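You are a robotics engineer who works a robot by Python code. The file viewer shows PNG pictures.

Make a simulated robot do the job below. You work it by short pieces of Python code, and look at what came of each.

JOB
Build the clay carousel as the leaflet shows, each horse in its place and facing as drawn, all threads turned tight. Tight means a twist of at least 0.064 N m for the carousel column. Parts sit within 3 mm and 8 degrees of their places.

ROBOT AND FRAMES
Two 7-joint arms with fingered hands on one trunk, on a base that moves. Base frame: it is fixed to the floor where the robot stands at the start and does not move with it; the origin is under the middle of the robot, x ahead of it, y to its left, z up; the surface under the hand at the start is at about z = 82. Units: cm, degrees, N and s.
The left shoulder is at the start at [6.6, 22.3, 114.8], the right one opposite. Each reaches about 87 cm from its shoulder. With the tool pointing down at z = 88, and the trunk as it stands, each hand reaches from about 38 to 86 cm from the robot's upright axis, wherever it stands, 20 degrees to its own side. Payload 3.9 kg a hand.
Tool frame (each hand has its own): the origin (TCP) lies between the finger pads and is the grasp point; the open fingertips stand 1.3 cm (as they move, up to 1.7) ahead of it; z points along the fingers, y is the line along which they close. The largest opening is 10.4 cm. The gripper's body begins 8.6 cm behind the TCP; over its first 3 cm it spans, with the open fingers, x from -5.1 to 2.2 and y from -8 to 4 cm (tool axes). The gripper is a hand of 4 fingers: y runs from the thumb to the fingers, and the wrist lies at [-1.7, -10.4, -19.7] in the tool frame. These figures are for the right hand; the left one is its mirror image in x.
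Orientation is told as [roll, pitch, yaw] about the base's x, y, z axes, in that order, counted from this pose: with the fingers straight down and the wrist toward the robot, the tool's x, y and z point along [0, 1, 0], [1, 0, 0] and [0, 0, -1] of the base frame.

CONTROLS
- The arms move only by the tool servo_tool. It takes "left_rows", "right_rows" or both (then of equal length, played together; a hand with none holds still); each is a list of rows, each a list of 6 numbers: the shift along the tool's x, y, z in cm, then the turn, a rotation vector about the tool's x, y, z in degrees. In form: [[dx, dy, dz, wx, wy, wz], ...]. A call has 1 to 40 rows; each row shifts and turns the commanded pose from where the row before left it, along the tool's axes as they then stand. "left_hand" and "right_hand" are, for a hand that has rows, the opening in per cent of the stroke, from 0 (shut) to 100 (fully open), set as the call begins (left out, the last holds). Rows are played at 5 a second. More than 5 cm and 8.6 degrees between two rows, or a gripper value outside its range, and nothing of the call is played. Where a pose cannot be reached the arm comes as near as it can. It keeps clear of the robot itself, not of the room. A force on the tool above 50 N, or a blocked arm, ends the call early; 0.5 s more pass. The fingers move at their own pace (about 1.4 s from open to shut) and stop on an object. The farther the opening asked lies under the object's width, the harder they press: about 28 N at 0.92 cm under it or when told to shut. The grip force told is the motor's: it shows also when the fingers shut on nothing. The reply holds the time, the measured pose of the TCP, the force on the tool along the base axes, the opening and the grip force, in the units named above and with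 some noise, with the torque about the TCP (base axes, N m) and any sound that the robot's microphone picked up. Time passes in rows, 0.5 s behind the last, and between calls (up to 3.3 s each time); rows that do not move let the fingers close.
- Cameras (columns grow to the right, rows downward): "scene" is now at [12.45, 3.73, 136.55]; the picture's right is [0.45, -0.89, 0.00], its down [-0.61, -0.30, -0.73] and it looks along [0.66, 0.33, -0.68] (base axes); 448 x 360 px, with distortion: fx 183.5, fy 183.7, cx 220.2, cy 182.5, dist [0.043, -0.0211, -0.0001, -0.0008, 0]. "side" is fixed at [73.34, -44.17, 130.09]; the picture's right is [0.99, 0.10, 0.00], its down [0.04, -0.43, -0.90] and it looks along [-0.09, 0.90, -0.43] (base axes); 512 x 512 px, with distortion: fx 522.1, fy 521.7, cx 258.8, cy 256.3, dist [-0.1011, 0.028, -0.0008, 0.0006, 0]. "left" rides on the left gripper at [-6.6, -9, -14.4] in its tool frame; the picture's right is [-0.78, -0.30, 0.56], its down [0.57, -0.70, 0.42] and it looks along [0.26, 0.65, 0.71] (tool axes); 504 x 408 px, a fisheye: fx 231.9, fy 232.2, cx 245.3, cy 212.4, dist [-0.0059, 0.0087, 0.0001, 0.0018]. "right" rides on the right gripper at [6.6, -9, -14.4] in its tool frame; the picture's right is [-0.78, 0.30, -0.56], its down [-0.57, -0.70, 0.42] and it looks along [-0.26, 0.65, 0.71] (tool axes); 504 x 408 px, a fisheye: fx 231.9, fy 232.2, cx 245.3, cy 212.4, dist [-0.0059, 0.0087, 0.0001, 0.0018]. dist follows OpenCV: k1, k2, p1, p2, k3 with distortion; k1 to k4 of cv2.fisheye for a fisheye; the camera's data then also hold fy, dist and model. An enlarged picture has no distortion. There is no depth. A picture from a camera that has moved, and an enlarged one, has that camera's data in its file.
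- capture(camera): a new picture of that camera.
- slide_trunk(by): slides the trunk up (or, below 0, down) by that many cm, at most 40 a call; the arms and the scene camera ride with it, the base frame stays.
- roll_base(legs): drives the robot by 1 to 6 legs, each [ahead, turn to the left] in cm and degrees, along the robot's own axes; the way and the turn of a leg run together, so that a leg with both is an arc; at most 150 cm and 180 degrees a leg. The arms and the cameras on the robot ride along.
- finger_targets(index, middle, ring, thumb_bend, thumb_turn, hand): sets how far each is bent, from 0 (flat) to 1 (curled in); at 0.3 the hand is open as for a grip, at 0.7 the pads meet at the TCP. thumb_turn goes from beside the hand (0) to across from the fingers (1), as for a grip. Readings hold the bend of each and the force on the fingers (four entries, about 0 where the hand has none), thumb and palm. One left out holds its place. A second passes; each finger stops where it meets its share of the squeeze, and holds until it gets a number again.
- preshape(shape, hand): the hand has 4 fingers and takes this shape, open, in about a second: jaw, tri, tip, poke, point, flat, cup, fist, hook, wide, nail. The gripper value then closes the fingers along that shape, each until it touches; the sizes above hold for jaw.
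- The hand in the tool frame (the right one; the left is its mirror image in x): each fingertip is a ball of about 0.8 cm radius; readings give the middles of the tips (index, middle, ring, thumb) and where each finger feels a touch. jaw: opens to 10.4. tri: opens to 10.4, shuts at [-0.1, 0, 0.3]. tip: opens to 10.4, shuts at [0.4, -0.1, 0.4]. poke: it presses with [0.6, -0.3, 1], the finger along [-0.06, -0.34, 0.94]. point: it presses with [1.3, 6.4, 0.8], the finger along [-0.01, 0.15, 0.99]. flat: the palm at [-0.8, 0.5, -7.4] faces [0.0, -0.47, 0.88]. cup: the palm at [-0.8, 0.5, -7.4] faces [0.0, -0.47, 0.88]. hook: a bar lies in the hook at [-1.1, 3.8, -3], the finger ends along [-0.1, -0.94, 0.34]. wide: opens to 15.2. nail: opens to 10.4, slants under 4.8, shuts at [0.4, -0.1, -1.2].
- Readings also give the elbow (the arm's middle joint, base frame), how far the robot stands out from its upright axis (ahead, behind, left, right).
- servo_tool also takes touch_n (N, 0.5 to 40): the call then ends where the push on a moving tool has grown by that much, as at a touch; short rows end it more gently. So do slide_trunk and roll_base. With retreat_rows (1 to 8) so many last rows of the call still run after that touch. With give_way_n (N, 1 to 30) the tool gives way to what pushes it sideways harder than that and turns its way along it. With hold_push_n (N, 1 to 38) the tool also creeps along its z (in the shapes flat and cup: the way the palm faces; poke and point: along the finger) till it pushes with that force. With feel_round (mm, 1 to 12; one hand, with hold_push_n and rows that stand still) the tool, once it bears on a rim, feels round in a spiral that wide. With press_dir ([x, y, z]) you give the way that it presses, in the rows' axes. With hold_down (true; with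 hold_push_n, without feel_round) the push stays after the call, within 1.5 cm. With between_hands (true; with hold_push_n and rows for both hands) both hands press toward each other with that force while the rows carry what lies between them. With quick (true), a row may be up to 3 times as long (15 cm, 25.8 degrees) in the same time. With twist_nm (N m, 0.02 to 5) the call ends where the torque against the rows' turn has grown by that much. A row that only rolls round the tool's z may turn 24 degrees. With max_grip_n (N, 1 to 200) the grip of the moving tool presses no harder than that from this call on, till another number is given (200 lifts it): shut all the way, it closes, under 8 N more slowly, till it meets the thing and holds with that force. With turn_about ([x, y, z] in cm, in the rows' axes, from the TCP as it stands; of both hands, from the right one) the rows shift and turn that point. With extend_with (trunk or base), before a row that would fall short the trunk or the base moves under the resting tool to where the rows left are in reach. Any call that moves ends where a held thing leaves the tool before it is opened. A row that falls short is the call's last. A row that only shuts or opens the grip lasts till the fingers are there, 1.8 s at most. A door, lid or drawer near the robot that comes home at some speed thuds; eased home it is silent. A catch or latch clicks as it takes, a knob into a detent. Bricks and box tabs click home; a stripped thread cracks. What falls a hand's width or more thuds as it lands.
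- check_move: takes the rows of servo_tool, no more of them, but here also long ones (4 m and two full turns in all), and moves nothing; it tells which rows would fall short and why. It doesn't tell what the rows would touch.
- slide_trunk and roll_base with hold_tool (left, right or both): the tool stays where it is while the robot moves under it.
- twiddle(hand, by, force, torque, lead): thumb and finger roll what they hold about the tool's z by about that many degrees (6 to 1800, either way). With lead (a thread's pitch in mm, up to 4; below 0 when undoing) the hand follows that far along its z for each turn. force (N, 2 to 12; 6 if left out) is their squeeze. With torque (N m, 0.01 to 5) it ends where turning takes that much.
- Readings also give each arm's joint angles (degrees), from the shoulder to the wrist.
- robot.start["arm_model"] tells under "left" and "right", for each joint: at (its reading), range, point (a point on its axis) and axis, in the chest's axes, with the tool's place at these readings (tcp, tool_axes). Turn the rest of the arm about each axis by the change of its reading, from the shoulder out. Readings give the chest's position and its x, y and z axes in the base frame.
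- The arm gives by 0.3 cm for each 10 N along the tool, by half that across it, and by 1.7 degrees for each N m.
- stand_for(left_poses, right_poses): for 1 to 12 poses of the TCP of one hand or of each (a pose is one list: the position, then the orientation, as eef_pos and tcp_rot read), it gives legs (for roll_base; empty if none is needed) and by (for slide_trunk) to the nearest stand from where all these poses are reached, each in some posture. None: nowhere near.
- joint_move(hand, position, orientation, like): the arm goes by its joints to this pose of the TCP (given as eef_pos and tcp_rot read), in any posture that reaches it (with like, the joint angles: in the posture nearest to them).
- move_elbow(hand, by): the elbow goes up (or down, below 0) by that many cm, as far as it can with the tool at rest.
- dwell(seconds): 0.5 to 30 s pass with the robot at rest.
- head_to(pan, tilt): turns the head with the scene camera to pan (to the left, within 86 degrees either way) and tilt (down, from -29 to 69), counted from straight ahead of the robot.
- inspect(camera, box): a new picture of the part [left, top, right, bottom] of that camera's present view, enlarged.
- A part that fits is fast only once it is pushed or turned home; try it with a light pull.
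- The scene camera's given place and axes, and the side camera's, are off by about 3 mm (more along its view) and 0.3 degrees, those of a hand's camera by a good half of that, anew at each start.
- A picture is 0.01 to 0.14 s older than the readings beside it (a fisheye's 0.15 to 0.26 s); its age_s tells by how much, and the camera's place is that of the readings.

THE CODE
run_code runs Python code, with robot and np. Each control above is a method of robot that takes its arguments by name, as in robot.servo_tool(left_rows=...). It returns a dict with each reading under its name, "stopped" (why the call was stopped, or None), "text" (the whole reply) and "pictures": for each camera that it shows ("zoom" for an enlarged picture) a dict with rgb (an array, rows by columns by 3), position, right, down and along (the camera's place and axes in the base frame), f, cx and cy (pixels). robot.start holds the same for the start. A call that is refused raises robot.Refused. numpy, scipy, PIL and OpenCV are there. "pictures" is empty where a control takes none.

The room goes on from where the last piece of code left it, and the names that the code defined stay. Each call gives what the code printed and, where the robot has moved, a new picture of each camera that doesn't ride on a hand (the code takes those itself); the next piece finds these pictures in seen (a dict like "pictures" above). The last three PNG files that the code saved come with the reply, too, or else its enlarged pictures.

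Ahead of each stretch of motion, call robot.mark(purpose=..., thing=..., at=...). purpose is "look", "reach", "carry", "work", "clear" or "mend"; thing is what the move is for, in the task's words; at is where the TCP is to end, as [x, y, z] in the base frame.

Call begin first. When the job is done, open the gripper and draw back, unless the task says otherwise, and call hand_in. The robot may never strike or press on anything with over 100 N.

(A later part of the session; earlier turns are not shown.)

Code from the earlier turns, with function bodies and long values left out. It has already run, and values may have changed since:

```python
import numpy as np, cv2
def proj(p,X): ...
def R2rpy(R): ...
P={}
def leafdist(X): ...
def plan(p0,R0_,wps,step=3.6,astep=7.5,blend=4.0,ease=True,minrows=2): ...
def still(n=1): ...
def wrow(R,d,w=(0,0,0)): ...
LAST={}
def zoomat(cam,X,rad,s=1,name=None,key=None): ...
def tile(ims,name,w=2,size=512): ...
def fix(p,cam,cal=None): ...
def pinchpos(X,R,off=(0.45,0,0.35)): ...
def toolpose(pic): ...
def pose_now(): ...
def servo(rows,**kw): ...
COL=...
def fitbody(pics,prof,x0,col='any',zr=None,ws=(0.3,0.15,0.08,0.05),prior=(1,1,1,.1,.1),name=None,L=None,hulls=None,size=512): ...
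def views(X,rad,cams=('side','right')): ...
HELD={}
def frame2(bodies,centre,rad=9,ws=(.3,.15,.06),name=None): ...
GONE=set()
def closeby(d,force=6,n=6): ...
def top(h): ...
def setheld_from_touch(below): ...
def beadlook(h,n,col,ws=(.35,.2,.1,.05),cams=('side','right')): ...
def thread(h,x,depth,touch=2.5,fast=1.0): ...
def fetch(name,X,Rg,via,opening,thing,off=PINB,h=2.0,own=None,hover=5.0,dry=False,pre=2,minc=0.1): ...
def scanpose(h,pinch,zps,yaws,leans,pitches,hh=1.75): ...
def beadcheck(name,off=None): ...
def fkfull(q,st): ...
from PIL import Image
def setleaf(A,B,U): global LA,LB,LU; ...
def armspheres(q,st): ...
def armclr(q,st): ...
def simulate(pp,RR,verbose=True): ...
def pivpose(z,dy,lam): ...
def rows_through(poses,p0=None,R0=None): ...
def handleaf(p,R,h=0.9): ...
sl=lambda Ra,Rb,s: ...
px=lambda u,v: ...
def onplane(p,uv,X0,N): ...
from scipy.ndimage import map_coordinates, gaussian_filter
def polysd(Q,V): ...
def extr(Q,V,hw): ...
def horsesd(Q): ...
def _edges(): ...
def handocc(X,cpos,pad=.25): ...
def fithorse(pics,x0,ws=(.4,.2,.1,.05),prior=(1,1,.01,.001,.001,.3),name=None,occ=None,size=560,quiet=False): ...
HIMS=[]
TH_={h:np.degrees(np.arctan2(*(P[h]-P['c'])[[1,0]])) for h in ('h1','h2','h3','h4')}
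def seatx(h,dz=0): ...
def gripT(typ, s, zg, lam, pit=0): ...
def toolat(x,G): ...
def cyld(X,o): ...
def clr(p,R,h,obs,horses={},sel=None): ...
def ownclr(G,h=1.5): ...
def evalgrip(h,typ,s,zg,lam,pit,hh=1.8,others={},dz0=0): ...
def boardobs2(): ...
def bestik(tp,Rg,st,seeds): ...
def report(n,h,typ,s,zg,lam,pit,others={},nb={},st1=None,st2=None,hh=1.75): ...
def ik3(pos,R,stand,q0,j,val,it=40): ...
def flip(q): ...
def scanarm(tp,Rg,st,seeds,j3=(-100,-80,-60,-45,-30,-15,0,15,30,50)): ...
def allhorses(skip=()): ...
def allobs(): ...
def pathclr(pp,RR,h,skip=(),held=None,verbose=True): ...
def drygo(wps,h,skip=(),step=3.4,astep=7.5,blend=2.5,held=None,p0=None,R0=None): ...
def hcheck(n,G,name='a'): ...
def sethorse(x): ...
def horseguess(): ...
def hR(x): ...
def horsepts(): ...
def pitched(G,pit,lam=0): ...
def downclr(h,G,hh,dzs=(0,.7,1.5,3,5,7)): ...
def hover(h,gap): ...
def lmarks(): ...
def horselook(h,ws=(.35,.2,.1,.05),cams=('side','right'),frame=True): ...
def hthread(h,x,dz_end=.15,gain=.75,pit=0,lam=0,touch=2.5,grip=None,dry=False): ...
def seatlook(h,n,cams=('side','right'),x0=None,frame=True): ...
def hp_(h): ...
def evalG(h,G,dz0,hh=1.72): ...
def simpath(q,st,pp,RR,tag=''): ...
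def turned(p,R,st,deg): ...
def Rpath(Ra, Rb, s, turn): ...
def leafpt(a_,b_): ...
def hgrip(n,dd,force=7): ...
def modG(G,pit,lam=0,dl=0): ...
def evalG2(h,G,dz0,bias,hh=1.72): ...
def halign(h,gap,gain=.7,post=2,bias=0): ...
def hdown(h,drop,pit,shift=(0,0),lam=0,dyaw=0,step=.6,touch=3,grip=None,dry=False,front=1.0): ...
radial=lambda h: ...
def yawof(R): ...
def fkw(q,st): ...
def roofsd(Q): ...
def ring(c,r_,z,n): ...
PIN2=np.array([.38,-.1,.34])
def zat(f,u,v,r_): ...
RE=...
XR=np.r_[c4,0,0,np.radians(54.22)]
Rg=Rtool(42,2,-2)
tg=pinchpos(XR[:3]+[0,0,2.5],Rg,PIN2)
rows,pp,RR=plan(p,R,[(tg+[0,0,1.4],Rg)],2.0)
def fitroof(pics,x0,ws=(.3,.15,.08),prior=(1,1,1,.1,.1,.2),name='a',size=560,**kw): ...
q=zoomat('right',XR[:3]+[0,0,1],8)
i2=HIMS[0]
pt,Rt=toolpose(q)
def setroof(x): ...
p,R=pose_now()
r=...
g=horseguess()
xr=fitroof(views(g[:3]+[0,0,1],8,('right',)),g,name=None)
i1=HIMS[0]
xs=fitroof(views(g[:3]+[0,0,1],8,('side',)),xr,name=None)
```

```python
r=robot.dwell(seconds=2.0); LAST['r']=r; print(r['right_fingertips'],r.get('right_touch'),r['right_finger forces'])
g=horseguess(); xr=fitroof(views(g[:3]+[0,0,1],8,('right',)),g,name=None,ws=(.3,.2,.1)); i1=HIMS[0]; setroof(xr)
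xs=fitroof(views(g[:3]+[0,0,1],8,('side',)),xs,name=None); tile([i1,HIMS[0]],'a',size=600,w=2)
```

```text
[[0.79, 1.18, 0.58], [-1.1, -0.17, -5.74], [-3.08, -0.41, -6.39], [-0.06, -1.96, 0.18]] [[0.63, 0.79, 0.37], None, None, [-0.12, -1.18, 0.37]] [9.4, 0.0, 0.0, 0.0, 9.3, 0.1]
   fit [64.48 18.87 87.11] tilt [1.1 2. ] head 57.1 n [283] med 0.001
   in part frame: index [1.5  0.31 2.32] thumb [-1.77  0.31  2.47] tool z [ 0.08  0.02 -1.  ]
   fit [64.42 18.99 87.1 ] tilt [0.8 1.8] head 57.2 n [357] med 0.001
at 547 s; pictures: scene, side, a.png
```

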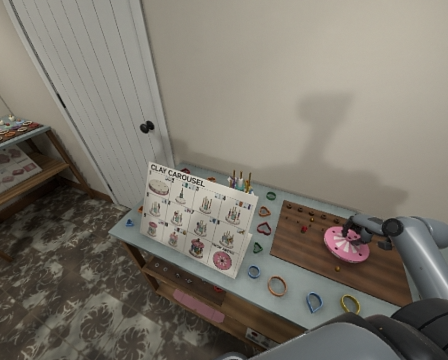

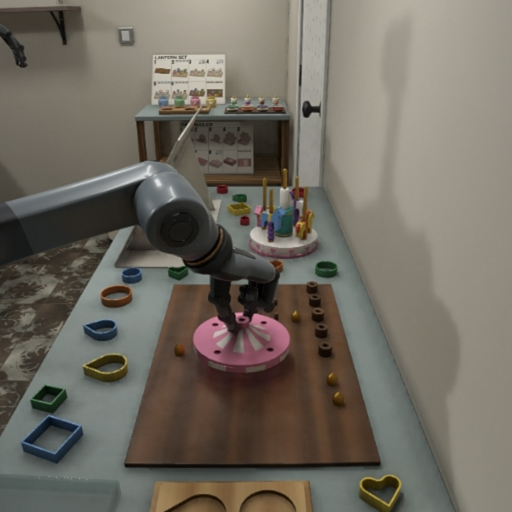

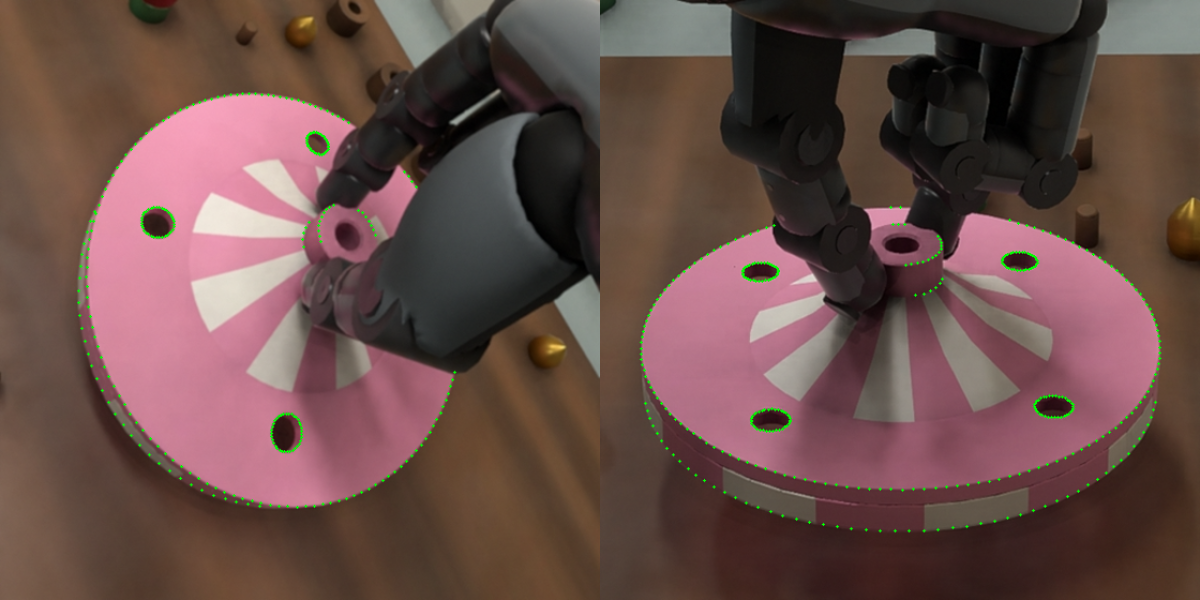

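```python
def roofnow(x0):
    xs=fitroof(views(x0[:3]+[0,0,1],8,('side',)),x0,name=None,ws=(.2,.1,.05),quiet=True)
    q=zoomat('right',x0[:3]+[0,0,1],8); xr=fitroof([fix(q,'right')],horseguess(),name=None,ws=(.3,.15,.08,.05),quiet=True); pt,Rt=toolpose(q)
    hub=Rt.T@(xr[:3]+hR(xr)@[0,0,2.4]-pt); n=Rt.T@hR(xr)[:,2]
    print('hub in tool',hub.round(3).tolist(),'axis',np.degrees(n[:2]).round(2).tolist(),'head %.2f'%np.degrees(xr[5]),'| side hub',(xs[:3]+hR(xs)@[0,0,2.4]).round(3).tolist(),np.degrees(xs[3:6]).round(2).tolist(),LAST['r']['right_fingertips'][::3]); return xs
np.set_printoptions(precision=2,suppress=True)
xs=roofnow(xs)
r=robot.servo_tool(right_rows=still(3),right_hand=0,max_grip_n=6); LAST['r']=r; print(r['right_finger forces']); xs=roofnow(xs)
r=robot.dwell(seconds=2.5); LAST['r']=r; xs=roofnow(xs)
```

```text
hub in tool [0.146, -0.191, 0.398] axis [2.46, 3.99] head 57.15 | side hub [64.449, 19.079, 89.494] [0.83, 1.79, 57.15] [[0.79, 1.18, 0.58], [-0.06, -1.96, 0.18]]
[5.9, 0.1, 0.0, 0.1, 5.8, 0.0]
hub in tool [0.213, -0.201, 0.442] axis [1.62, 2.48] head 53.99 | side hub [64.417, 19.096, 89.451] [0.72, 0.78, 54.61] [[0.78, 1.25, 0.52], [-0.03, -1.9, 0.26]]
hub in tool [0.185, -0.186, 0.44] axis [1.68, 2.26] head 55.13 | side hub [64.428, 19.078, 89.478] [0.08, 0.05, 55.13] [[0.8, 1.35, 0.43], [-0.03, -1.9, 0.26]]
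at 550 s; pictures: scene, side, 2714_zoom.png, 2723_zoom.png, 2729_zoom.png
```

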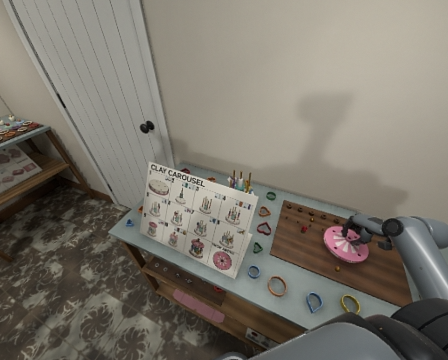

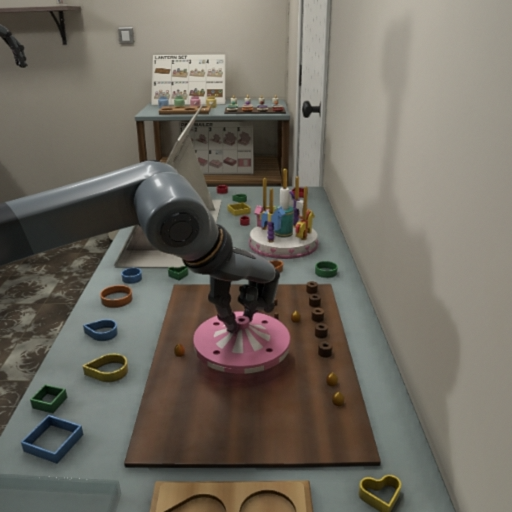

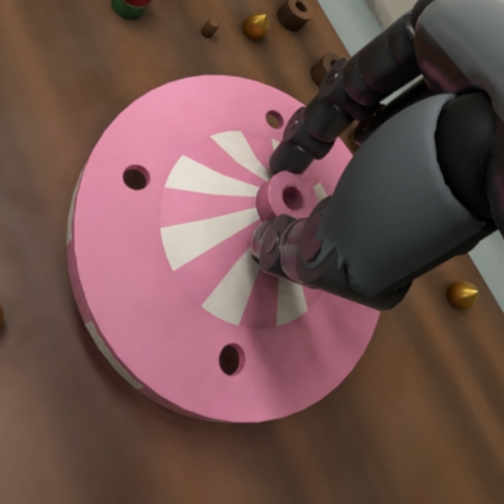

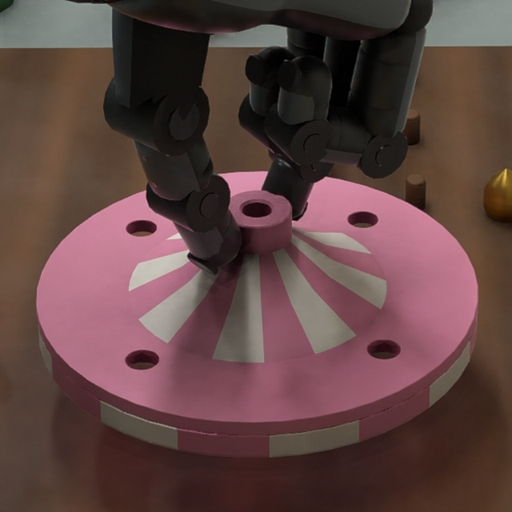

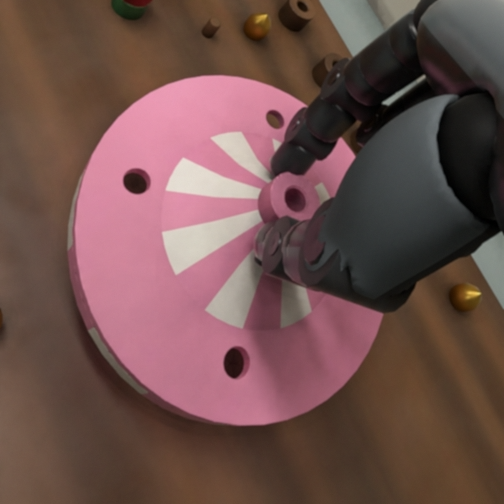

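```python
xr=fitroof(views(xs[:3]+[0,0,1],8,('right',)),horseguess(),name=None); setroof(xr)
RYAW=float(np.mean([(TH_[h]-60)%90 for h in TH_])+60); print(RYAW)
def roofx(z): return np.r_[P['c'][:2],z,0,0,np.radians(RYAW)]
ZPIN=top('c')[2]+.4; ZSEAT=84.67+10.9
p,R=pose_now(); tc,Rc=toolat(roofx(ZPIN+.5),HELD['G']); print(tc,R2rpy(Rc))
rp=HELD['th']+np.vstack([ring((0,0),7,-1.3,36)[:,:3],ring((0,0),3.5,-.4,12)[:,:3]])@HELD['Rh'].T
wps=[(p+[0,2,7],R),(np.array([67,44,105.3]),Rc),(tc+[0,0,2.2],Rc),(tc,Rc)]
rows,pp,RR=drygo(wps,1.65,held=rp,step=3.0,blend=1.5); assert simulate(pp,RR,False)>3
print('roof-leaflet',min(leafdist(a_+rp@b_.T).min() for a_,b_ in zip(pp,RR)))
robot.mark(purpose='carry',thing='roof',at=list(map(float,tc)))
r=servo(rows+still(3)); print(r['right_fingertips'],r.get('right_touch'),r.get('right_mean force'))
def rooflook(ws=(.35,.2,.1,.05),cams=('side','right')):
    frame2(lmarks()[:-1],P['c']+[0,0,7],11)
    g=horseguess(); vs=views(g[:3]+[0,0,.5],8,cams); x=fitroof(vs,g,ws=ws,size=700); setroof(x)
    b=x[:3]+hR(x)@[0,0,-.4]; print('   underside-pintop',(b-top('c')).round(2),'turn error %.1f'%(np.degrees(x[5])-RYAW),'over seat %.2f'%(x[2]-ZSEAT)); return x
x=rooflook()
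```

```text
fit [64.48 18.97 87.08] tilt [0.4 0.2] head 55.1 n [278] med 0.001
   in part frame: index [1.64 0.29 2.46] thumb [-1.72  0.23  2.48] tool z [ 0.04  0.02 -1.  ]
60.632203676385785
[ 68.28  63.85 103.29] [ 1.59 -2.28 47.35]
   hand clearance {'pin': 2.71, 'board': 5.8, 'h2': 6.25} held {'pin': 1.76, 'finB': 2.1, 'board': 2.82}
   sim: leaflet arm 6.7 (fore) hand 13.5 wall 10.2 margin 19 [ 34.  45. -20.  94.  38. -74.  29.] elb [ 47.  25. 111.]
   20 rows; every row is in reach
roof-leaflet 13.009635185778466
stop: None | t 555.0 | pos [ 68.22  63.67 103.14] rot [ 1.7 -2.3 47.3] | F [ 0.  -0.8 -1.5] M [ 0.04 -0.02  0.01] | w 1.54 gf 5.8
   q [ 33.   44.7 -18.5  94.3  37.1 -74.   28.6] elb [ 46.78  24.7  110.62] chest z 126.37 ff [5.1, 0.0, 0.0, 0.0, 5.1, 0.1]
   >> right joints allow a turn about the tool's z of: [90.0, -90.0]
   >> stops so far: 1
   now [ 68.28  63.66 103.14] [ 1.67 -2.31 47.27]
[[0.75, 1.34, 0.47], [-1.1, -0.17, -5.74], [-3.08, -0.41, -6.39], [0.02, -1.75, 0.22]] [[0.43, 0.89, 0.37], None, None, [-0.08, -1.08, 0.32]] [0.47, 0.23, -1.43]
   frame2 [-0.02  0.01  0.08 -0.   -0.01  0.  ] n [183] med 0.013
   fit [ 68.11  63.58 100.32] tilt [2.4 2.2] head 62.7 n [314, 281] med 0.016
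   in part frame: index [1.57 0.26 2.45] thumb [-1.61  0.38  2.39] tool z [ 0.1  -0.   -0.99]
   underside-pintop [ 0.03 -0.27  0.35] turn error 2.1 over seat 4.75
at 555 s; pictures: scene, side, a.png
```

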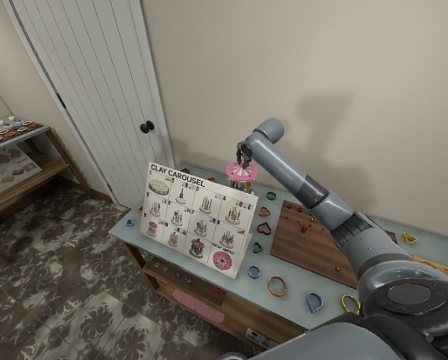

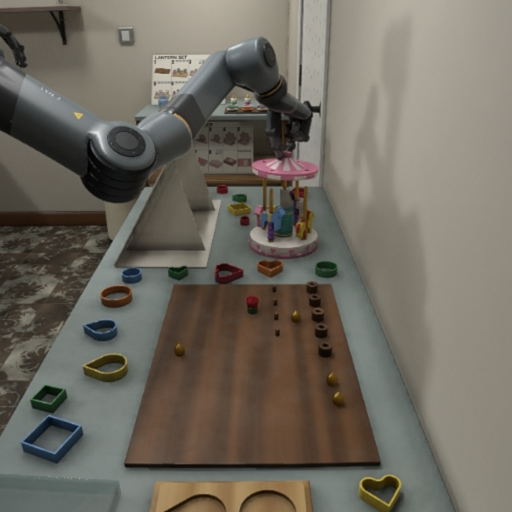

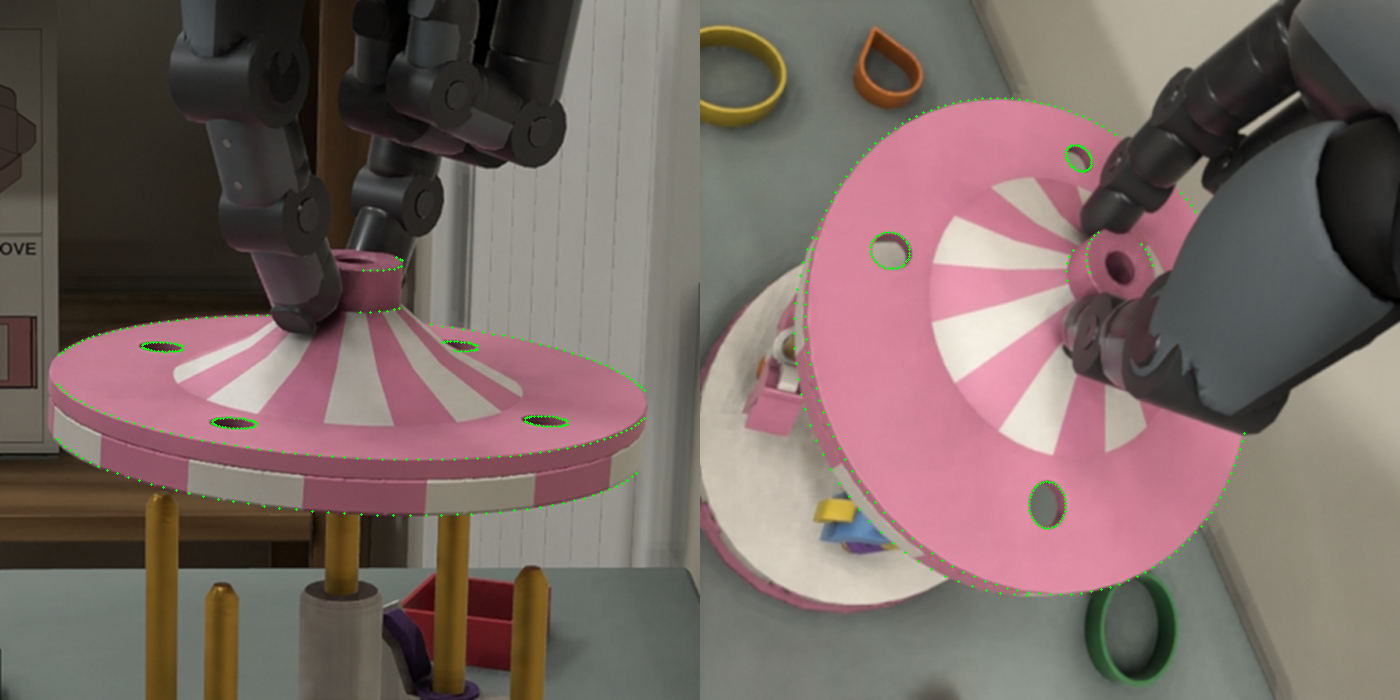

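```python
def scenecheck(x,name='a'):
    v=views(P['c']+[0,0,13],9,('scene',))[0]
    xs=fitroof([v],x,ws=(.3,.15,.08),prior=(.3,.3,.01,.01,.01,.05),name=None,size=900); im=HIMS[0]; k=900/v['rgb'].shape[1]
    right=np.array(v['right']); offs=[]
    lab=cv2.cvtColor(v['rgb'],cv2.COLOR_RGB2LAB).astype(float)
    for h,z0,z1 in (('h1',8.5,11.3),('h4',8.5,11.3),('h3',8,11.3),('h2',9,11.3),('c',10.8,12)):
        o=[]
        for z in np.linspace(z0,z1,8):
            X=P[h]+[0,0,z]; ts=np.arange(-.8,.81,.02); uv=proj(v,X+ts[:,None]*right); b=map_coordinates(lab[...,2],[uv[:,1],uv[:,0]],order=1)-128
            w=np.clip(b-16,0,None)
            if w.sum()>60 and w[:4].sum()+w[-4:].sum()<5: o.append((ts*w).sum()/w.sum())
            u_,v_=proj(v,X[None])[0]; cv2.circle(im,(int((u_+.5)*k),int((v_+.5)*k)),2,(0,255,255),-1)
        offs.append((h,len(o),round(float(np.median(o)),2) if o else None))
    print('   poles seen right of model by',offs,'| roof right of fit by %.2f'%((xs[:3]-x[:3])@right),right.round(2)); tile([im],name,size=900,w=1)
scenecheck(x)
```

```text
fit [ 68.11  63.61 100.32] tilt [2.3 2.2] head 62.8 n [354] med 0.001
   poles seen right of model by [('h1', 8, -0.04), ('h4', 0, None), ('h3', 0, None), ('h2', 0, None), ('c', 0, None)] | roof right of fit by -0.03 [ 0.51 -0.86  0.  ]
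at 555 s; pictures: a.png
```

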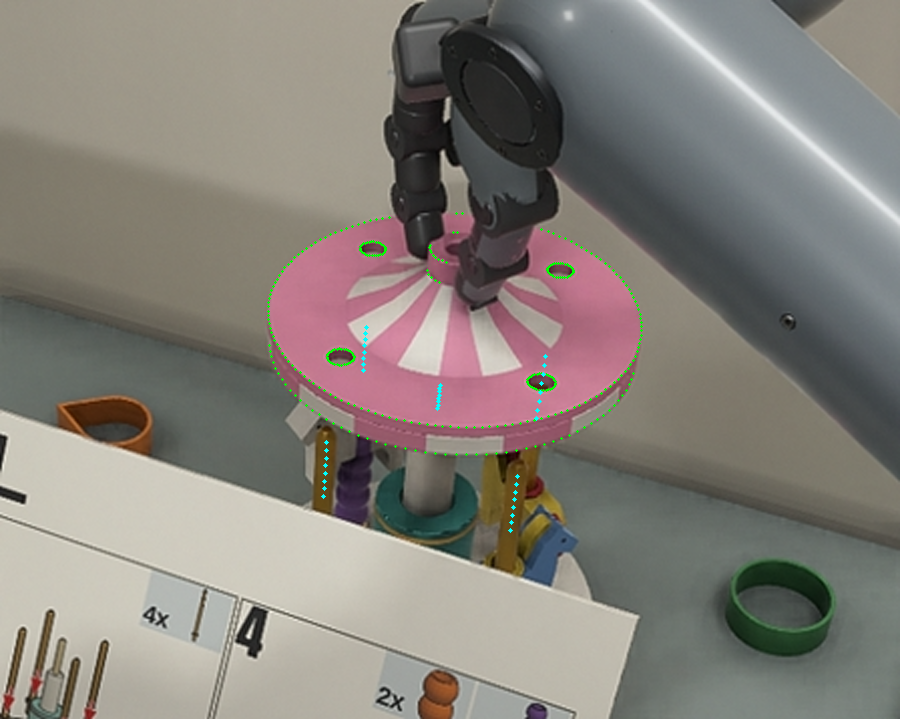

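```python
def ralign(x,z,gain=.75,post=2):
    p,R=pose_now(); tp,Rt=toolat(roofx(z),HELD['G']); b=x[:3]+hR(x)@[0,0,-.4]; tp[:2]+=(1-gain)*(b-top('c'))[:2]
    rows,pp,RR=plan(p,R,[(tp,Rt)],step=1.0,astep=2); return servo(rows+still(post))
r=ralign(x,ZPIN+.28); print(r['right_fingertips'])
x=rooflook(ws=(.2,.1,.05)); i0=list(HIMS); scenecheck(x,'b')
```

```text
stop: None | t 556.3 | pos [ 68.16  63.84 103.31] rot [ 1.4 -5.5 45.5] | F [-0.3 -0.4 -1.3] M [0.02 0.01 0.  ] | w 1.54 gf 6.4
   q [ 30.8  44.3 -18.4  96.8  32.8 -72.   31.8] elb [ 46.11  24.17 109.91] chest z 126.37 ff [5.1, 0.1, 0.0, 0.1, 5.1, 0.0]
   >> right joints allow a turn about the tool's z of: [130.0, -100.0]
   >> stops so far: 1
   now [ 68.13  63.85 103.27] [ 1.42 -5.52 45.5 ]
[[0.75, 1.34, 0.47], [-1.1, -0.17, -5.74], [-3.08, -0.41, -6.39], [0.02, -1.75, 0.22]]
   frame2 [ 0.    0.01  0.03  0.01  0.11 -0.  ] n [189] med 0.014
   fit [ 68.    63.85 100.44] tilt [ 0.5 -0.2] head 61.0 n [343, 283] med 0.016
   in part frame: index [1.59 0.26 2.49] thumb [-1.59  0.37  2.42] tool z [ 0.1  -0.01 -0.99]
   underside-pintop [-0.07  0.02  0.47] turn error 0.3 over seat 4.87
   fit [ 67.96  63.89 100.44] tilt [ 0.5 -0.2] head 61.2 n [350] med 0.000
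   poles seen right of model by [('h1', 8, -0.05), ('h4', 0, None), ('h3', 0, None), ('h2', 0, None), ('c', 0, None)] | roof right of fit by -0.05 [ 0.51 -0.86  0.  ]
at 556 s; pictures: scene, side, a.png, b.png
```

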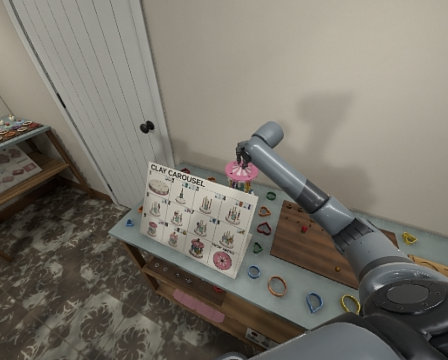

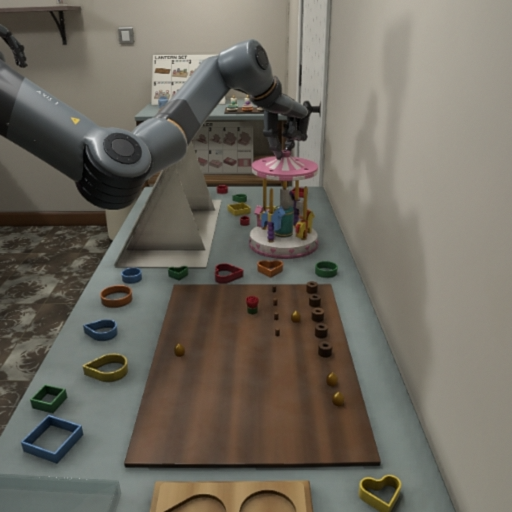

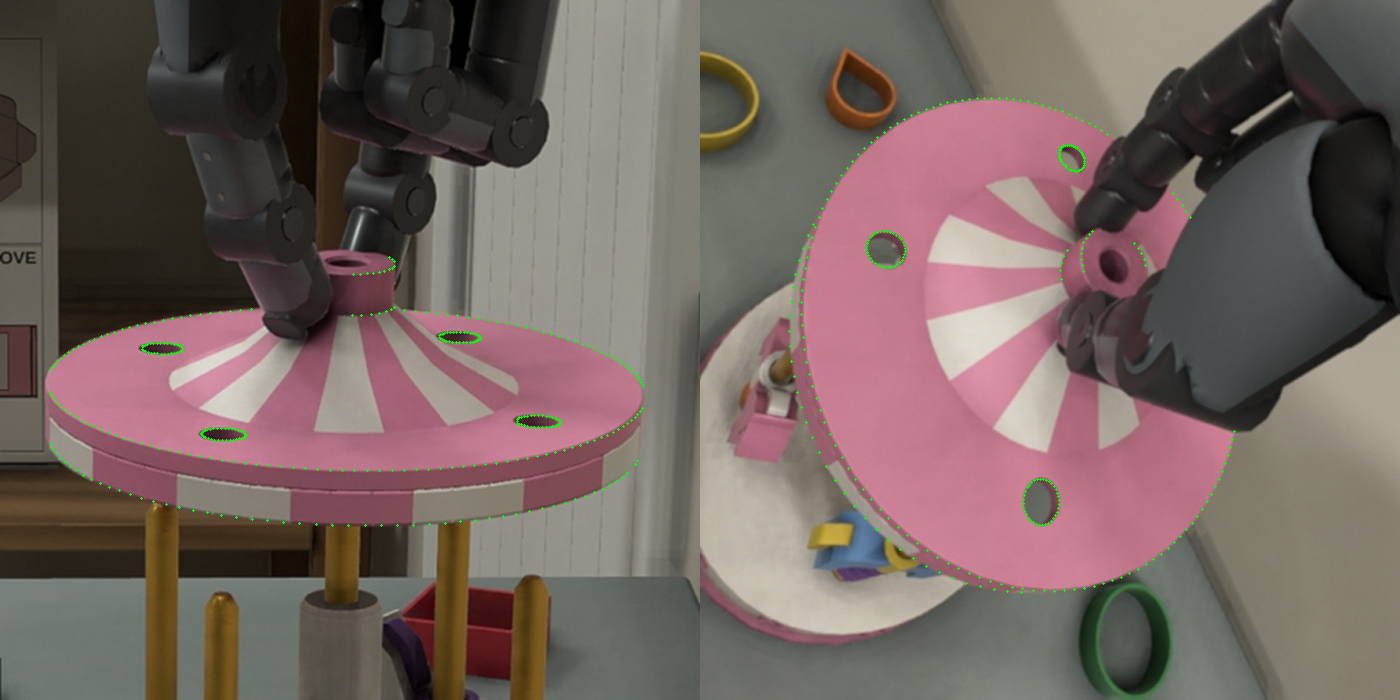

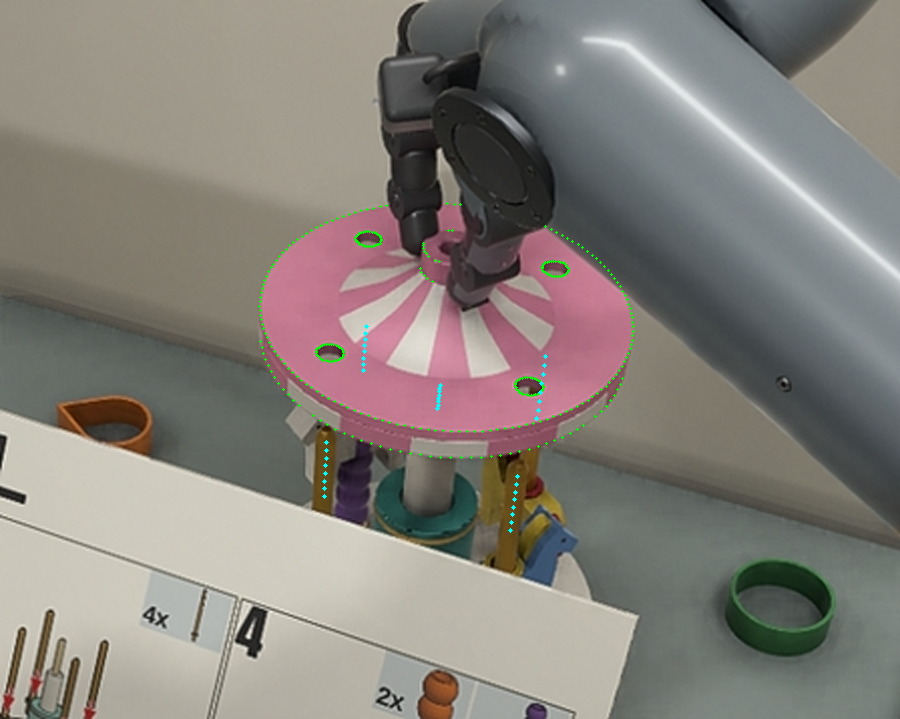

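```python
p,R=pose_now()
r=servo([wrow(R,[0,0,-.3])]*4+[wrow(R,[0,0,-.475])]*4+still(2),touch_n=3); print(r['right_fingertips'],r.get('right_mean force'))
x=rooflook(ws=(.2,.1,.05))
for i,h in enumerate(('h2','h1','h4','h3')):
    Hh=x[:3]+hR(x)@[5.2*np.cos(i*np.pi/2),5.2*np.sin(i*np.pi/2),-.4]; print(h,(Hh-top(h)).round(2))
```

```text
stop: None | t 558.5 | pos [ 68.01  63.86 100.09] rot [ 1.4 -5.5 45.5] | F [ 2.3  1.7 -0.5] M [ 0.02 -0.01  0.01] | w 1.43 gf 5.8
   q [ 28.4  43.2 -19.5  95.6  30.7 -68.6  32. ] elb [ 45.31  23.42 109.05] chest z 126.37 ff [6.1, 0.0, 0.0, 0.0, 4.2, 0.0]
   >> right joints allow a turn about the tool's z of: [130.0, -100.0]
   >> stops so far: 1
   now [ 68.    63.8  100.19] [ 1.43 -5.53 45.51]
[[0.8, 1.26, 0.4], [-1.1, -0.17, -5.74], [-3.08, -0.41, -6.39], [-0.02, -1.74, 0.26]] [1.32, 1.28, -0.05]
   frame2 [-0.1   0.    0.13 -0.06  0.24 -0.  ] n [21, 23, 205] med 0.013
   fit [68.05 63.83 97.38] tilt [-2.9 -1.7] head 60.5 n [368, 278] med 0.014
   in part frame: index [1.54 0.36 2.45] thumb [-1.57  0.36  2.44] tool z [ 0.05  0.03 -1.  ]
   underside-pintop [ 0.01  0.01 -2.59] turn error -0.1 over seat 1.81
h2 [0.02 0.01 0.6 ]
h1 [0.01 0.02 0.19]
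h4 [0.   0.   0.08]
h3 [ 0.01 -0.    0.5 ]
at 559 s; pictures: scene, side, a.png
```

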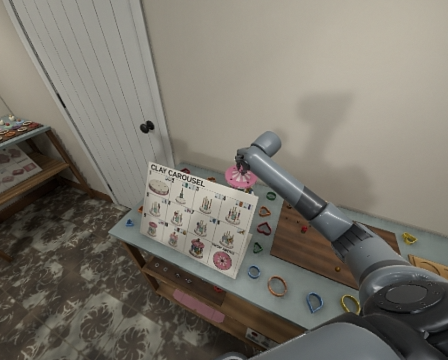

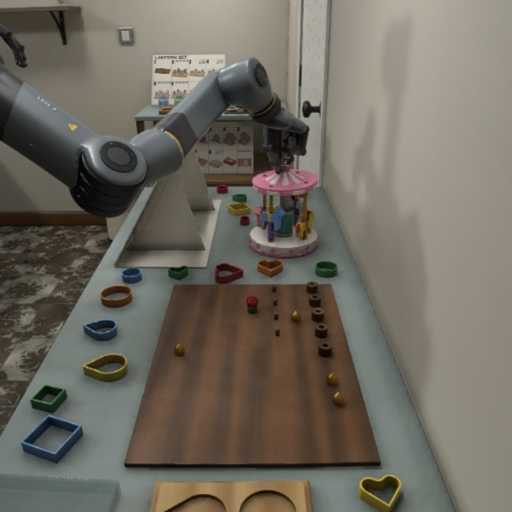

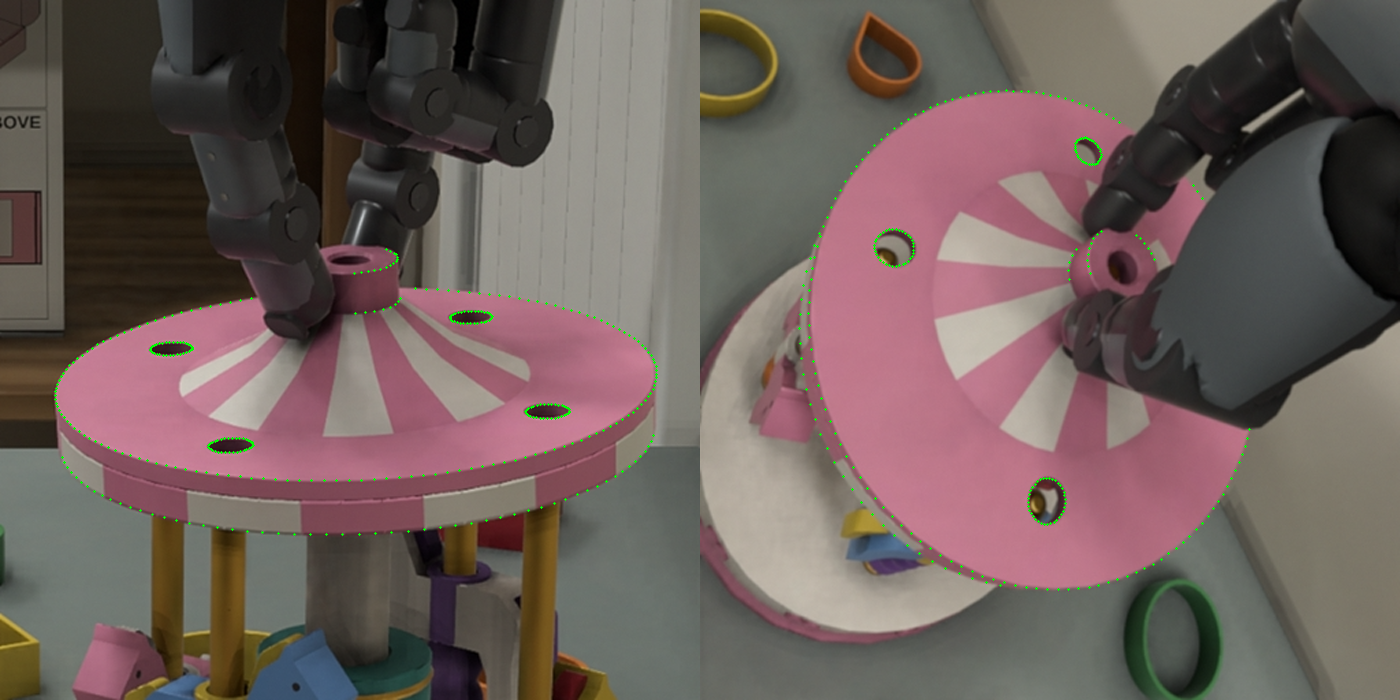

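```python
p,R=pose_now()
r=servo([wrow(R,[.08,.06,-.15]),wrow(R,[.05,.03,-.25])]+[wrow(R,[0,0,-.27])]*5+still(2),touch_n=4); print(r['right_fingertips'],r.get('right_mean force'))
x=rooflook(ws=(.3,.2,.1,.05))
```

```text
stop: None | t 560.5 | pos [67.91 63.81 98.56] rot [ 1.4 -5.5 45.5] | F [ 0.6 -1.1 -0.5] M [-0.02  0.   -0.02] | w 1.38 gf 5.7
   q [ 27.6  42.3 -20.3  94.2  29.6 -66.4  31.9] elb [ 45.12  23.37 108.43] chest z 126.37 ff [5.3, 0.0, 0.0, 0.0, 4.7, 0.0]
   >> right joints allow a turn about the tool's z of: [120.0, -100.0]
   >> stops so far: 1
   now [67.97 63.88 98.55] [ 1.37 -5.53 45.55]
[[0.73, 1.3, 0.49], [-1.1, -0.17, -5.74], [-3.08, -0.41, -6.39], [0.09, -1.83, 0.39]] [0.53, 0.25, -0.14]
   frame2 [ 0.06  0.07  0.09 -0.02  0.07  0.08] n [45, 34, 57, 171] med 0.014
   fit [68.   63.88 95.68] tilt [-0.8 -0. ] head 60.0 n [362, 280] med 0.015
   in part frame: index [1.52 0.27 2.48] thumb [-1.66  0.43  2.29] tool z [ 0.09  0.01 -1.  ]
   underside-pintop [-0.05  0.04 -4.29] turn error -0.6 over seat 0.11
at 561 s; pictures: scene, side, a.png
```

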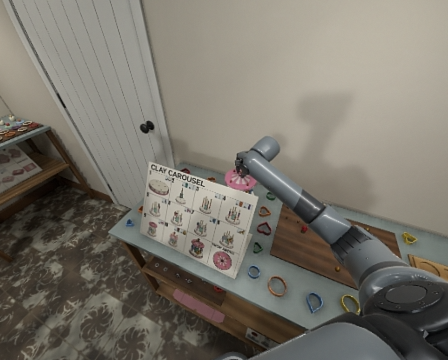

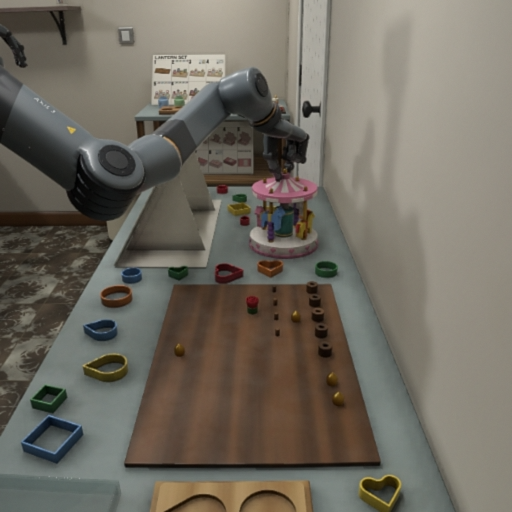

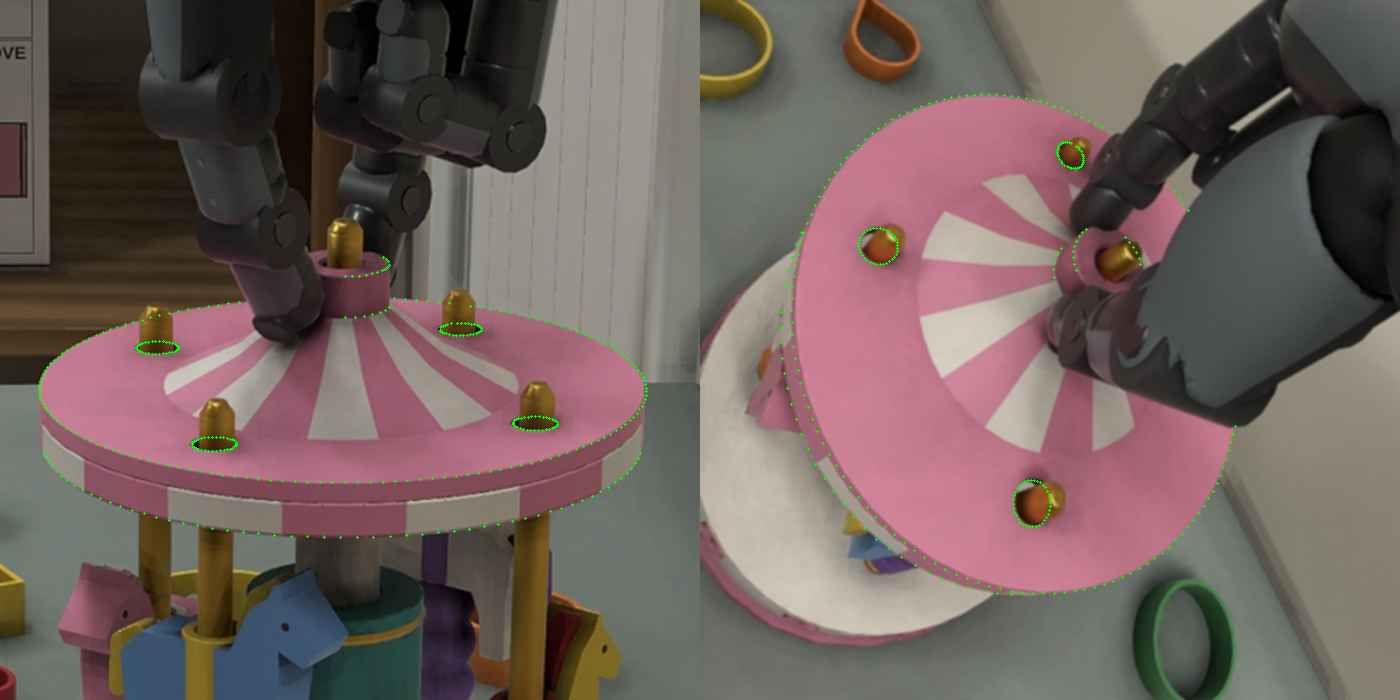

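```python
p,R=pose_now(); robot.mark(purpose='work',thing='roof',at=list(map(float,p-[0,0,.3])))
r=servo([wrow(R,[0.01,0,-.1])]*4+still(1),touch_n=3.5); print(r['right_contact_force'],r.get('sound'))
x=rooflook(ws=(.2,.1,.05))
robot.mark(purpose='clear',thing='roof',at=list(map(float,p+[0,0,4])))
r=servo(still(3),right_hand=33); print(r['right_fingertips'],r.get('right_touch'))
frame2(lmarks()[:-1],P['c']+[0,0,7],11); XRS=fitroof(views(x[:3]+[0,0,.5],8,('side','right')),x,ws=(.2,.1,.05),size=700); print(XRS[:3]-roofx(ZSEAT)[:3])
```

```text
stop: stopped in row 5 (right hand): the force on the tool changed by as much as was asked; the commanded pose now lies on the row's line, as far along as the tool got | t 562.0 | pos [68.24 63.9  98.39] rot [ 1.4 -5.5 45.5] | F [-0.2  0.2  0.1] M [-0.04  0.04  0.05] | w 1.58 gf 5.9
   q [ 27.8  42.2 -20.4  93.6  29.7 -66.3  31.8] elb [ 44.91  23.77 108.7 ] chest z 126.37 ff [5.3, 0.0, 0.0, 0.0, 5.3, 0.0]
   >> right joints allow a turn about the tool's z of: [120.0, -100.0]
   >> stops so far: 1
   >> stopped in row 5 (right hand): the force on the tool changed by as much as was asked; the commanded pose now lies on the row's line, as far along as the tool got
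   now [68.22 63.96 98.44] [ 1.42 -5.51 45.53]
[-0.2, 0.2, 0.1] None
   frame2 [-0.07  0.07  0.02 -0.12  0.18  0.07] n [43, 34, 54, 167] med 0.014
   fit [68.05 63.89 95.68] tilt [ 0.  -0.2] head 60.2 n [363, 282] med 0.016
   in part frame: index [1.43 0.37 2.52] thumb [-1.57  0.34  2.38] tool z [ 0.1  -0.   -0.99]
   underside-pintop [-0.02  0.05 -4.3 ] turn error -0.4 over seat 0.11
stop: None | t 563.6 | pos [68.27 63.9  98.35] rot [ 1.4 -5.5 45.5] | F [-0.8 -0.5  0. ] M [ 0.02 -0.04  0.05] | w 3.52 gf 0.0
   q [ 27.8  42.2 -20.4  93.6  29.6 -66.2  31.8] elb [ 44.91  23.77 108.7 ] chest z 126.37 ff [0.1, 0.1, 0.0, 0.1, 0.1, 0.0]
   >> right joints allow a turn about the tool's z of: [120.0, -100.0]
   >> stops so far: 1
   now [68.23 63.95 98.37] [ 1.4  -5.49 45.5 ]
[[0.95, 2.46, 0.44], [-1.1, -0.26, -4.59], [-3.06, -0.61, -5.44], [0.02, -2.62, 0.34]] None
   frame2 [-0.01  0.05 -0.   -0.04  0.2   0.09] n [41, 34, 54, 160] med 0.015
   fit [68.05 63.89 95.68] tilt [-0.   0.1] head 60.2 n [380, 297] med 0.016
[-0.02  0.05  0.11]
at 564 s; pictures: scene, side, a.png
```

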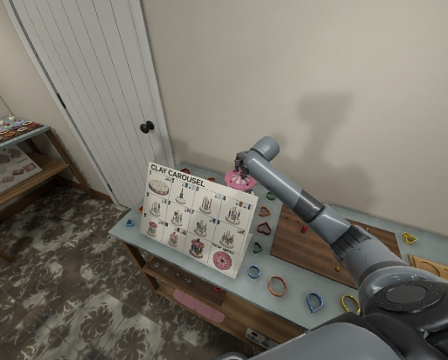

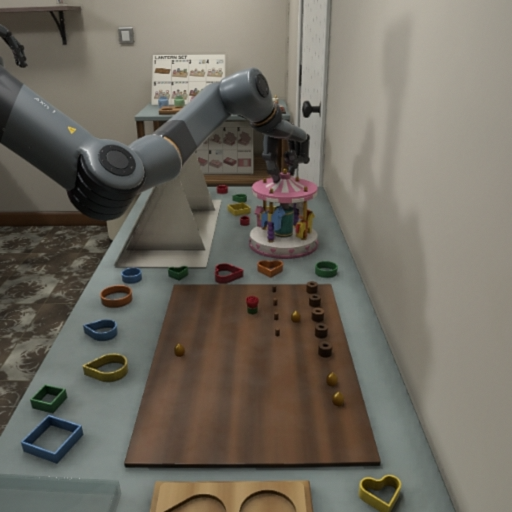

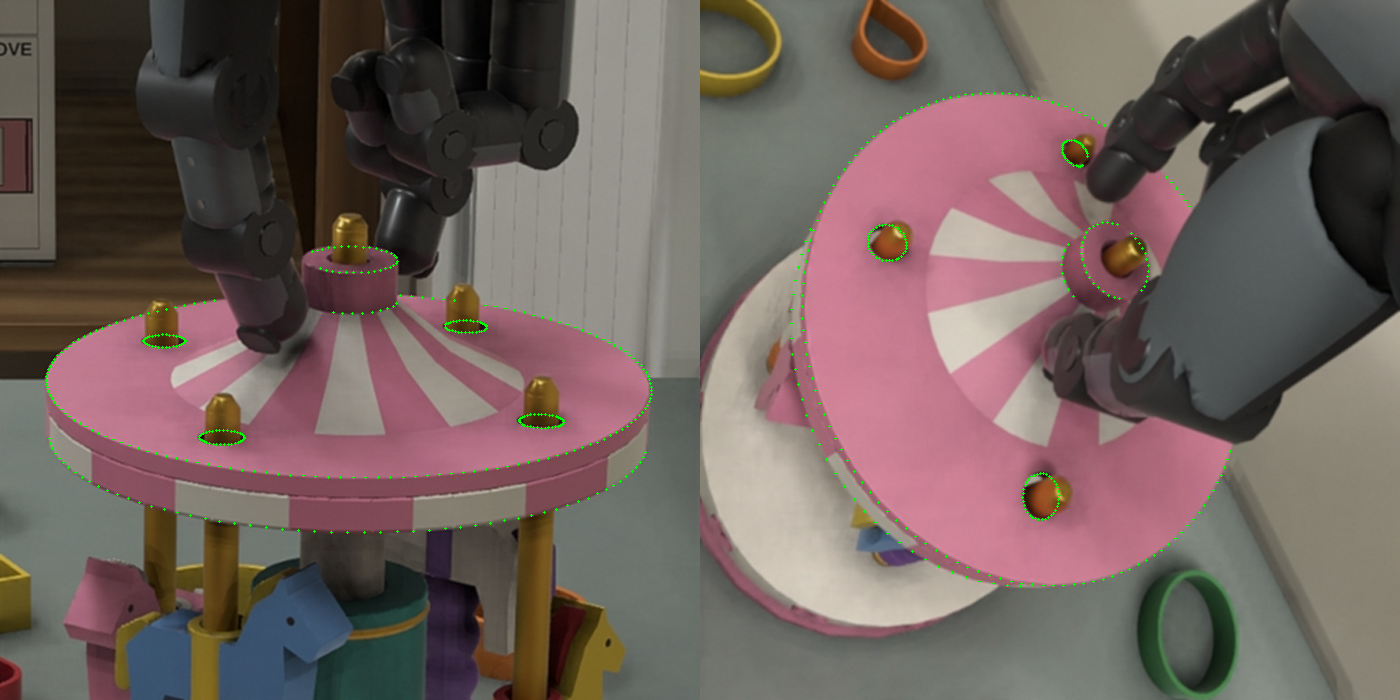

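```python
zr=zoomat('side',P['rose']-[0,0,1.4],2); zf=zoomat('side',P['finD']-[0,0,1],2)
def big(v,f=5,c=100):
    im=v['rgb']; H_,W_=im.shape[:2]; return im[H_//2-c:H_//2+c,W_//2-c:W_//2+c]
ims=[cv2.resize(big(zr,c=110),(770,770),interpolation=cv2.INTER_CUBIC),cv2.resize(big(zf,c=110),(770,770),interpolation=cv2.INTER_CUBIC)]
ims=[np.clip((i/255.)**.7*255,0,255).astype(np.uint8) for i in ims]
Image.fromarray(np.hstack(ims)).save('a.png'); print(zr['f'],zf['f'],np.linalg.norm(P['rose']-zr['position']),np.linalg.norm(P['finD']-zf['position']))
print(COL.keys())
```

```text
3641.4 3534.9 89.2367239425563 71.46327238519098
dict_keys(['white', 'gold', 'any', 'purple', 'orange', 'teal', 'pink', 'rose', 'blue', 'yellow'])
at 564 s; pictures: a.png
```

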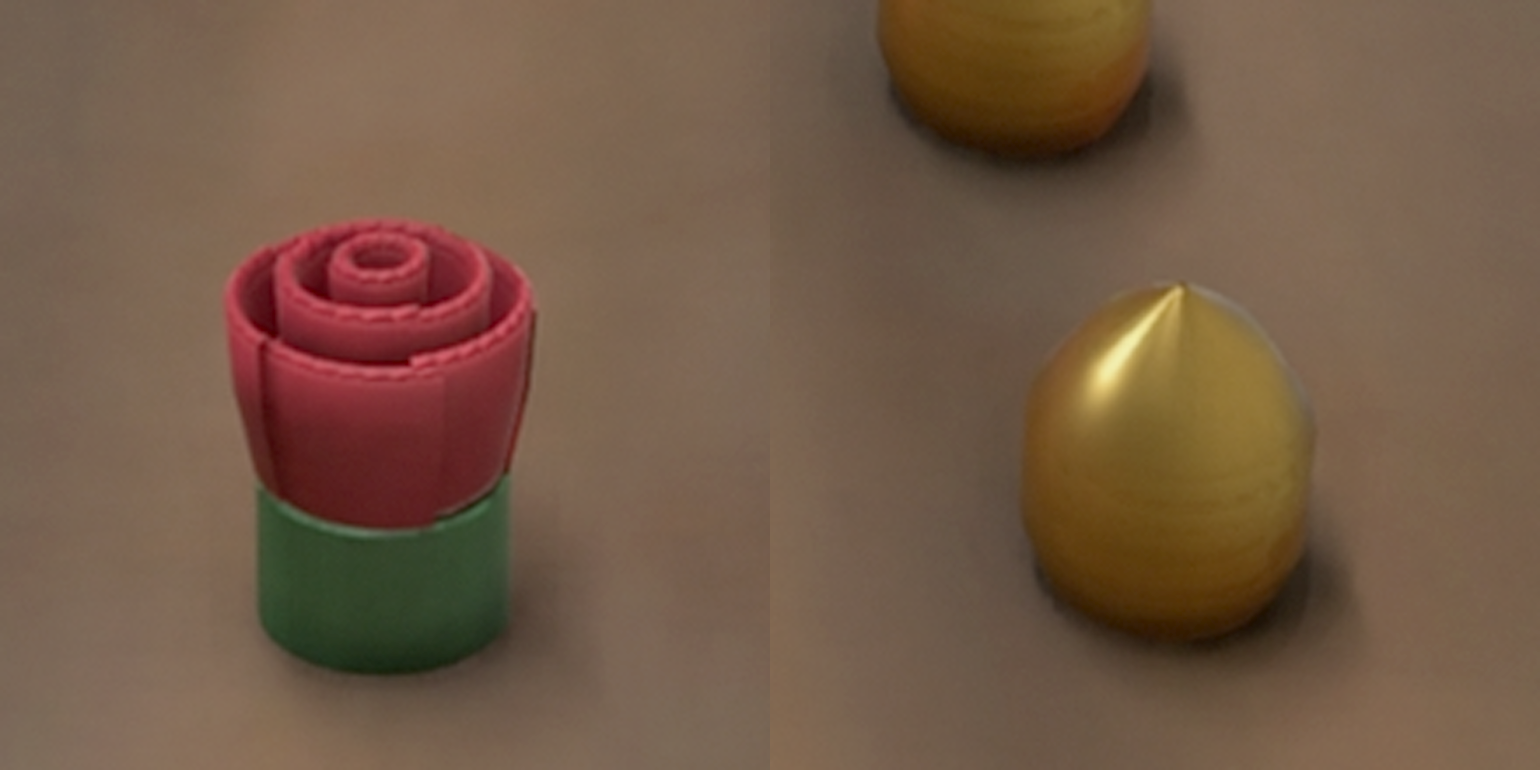

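```python
ROSE=[(0,.88),(1.15,.88),(1.2,.88),(1.6,.98),(2.0,1.04),(2.5,1.07)]
FIN=[(0,.70),(.15,.76),(.35,.81),(.7,.84),(1.0,.81),(1.3,.68),(1.6,.42),(1.8,.2),(1.95,.01)]
XS={}; ims=[]
for n in ('rose','finA','finB','finC','finD'):
    vs=views(np.r_[P[n][:2],83.9],2.5,('side','scene'))
    XS[n]=fitbody(vs,ROSE if n=='rose' else FIN,np.r_[P[n][:2],82.9,0,0],'rose' if n=='rose' else 'gold',ws=(.25,.12,.06),prior=(1,1,.01,.001,.001),name=n,size=400)
    ims.append(np.array(Image.open(n+'.png'))[:400,:800,:3])
Image.fromarray(np.vstack([np.hstack(ims[:2]),np.hstack(ims[2:4]),np.hstack([ims[4],ims[4]*0])])).save('a.png')
```

```text
fit [64.44 32.88 82.92] tilt [-0.01 -0.  ] [] sd [0.01 0.01 0.01] [0.06 0.06] n [354, 109] grow [ 0.01 -0.  ] med 0.007
   fit [71.98 30.76 82.9 ] tilt [0. 0.] [] sd [0.01 0.03 0.01] [0.06 0.06] n [221, 0] grow [-0.02] med 0.012
   fit [54.86 19.51 82.8 ] tilt [-0.  0.] [] sd [0.01 0.01 0.01] [0.06 0.06] n [238, 93] grow [-0.01 -0.03] med 0.012
   fit [77.59 14.76 82.9 ] tilt [-0.  0.] [] sd [0.01 0.02 0.01] [0.06 0.06] n [263, 15] grow [-0.02  0.01] med 0.018
   fit [78.33 10.89 82.77] tilt [-0.  0.] [] sd [0.01 0.02 0.02] [0.06 0.06] n [242, 41] grow [-0.01 -0.03] med 0.016
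at 564 s; pictures: finC.png, finD.png, a.png
```

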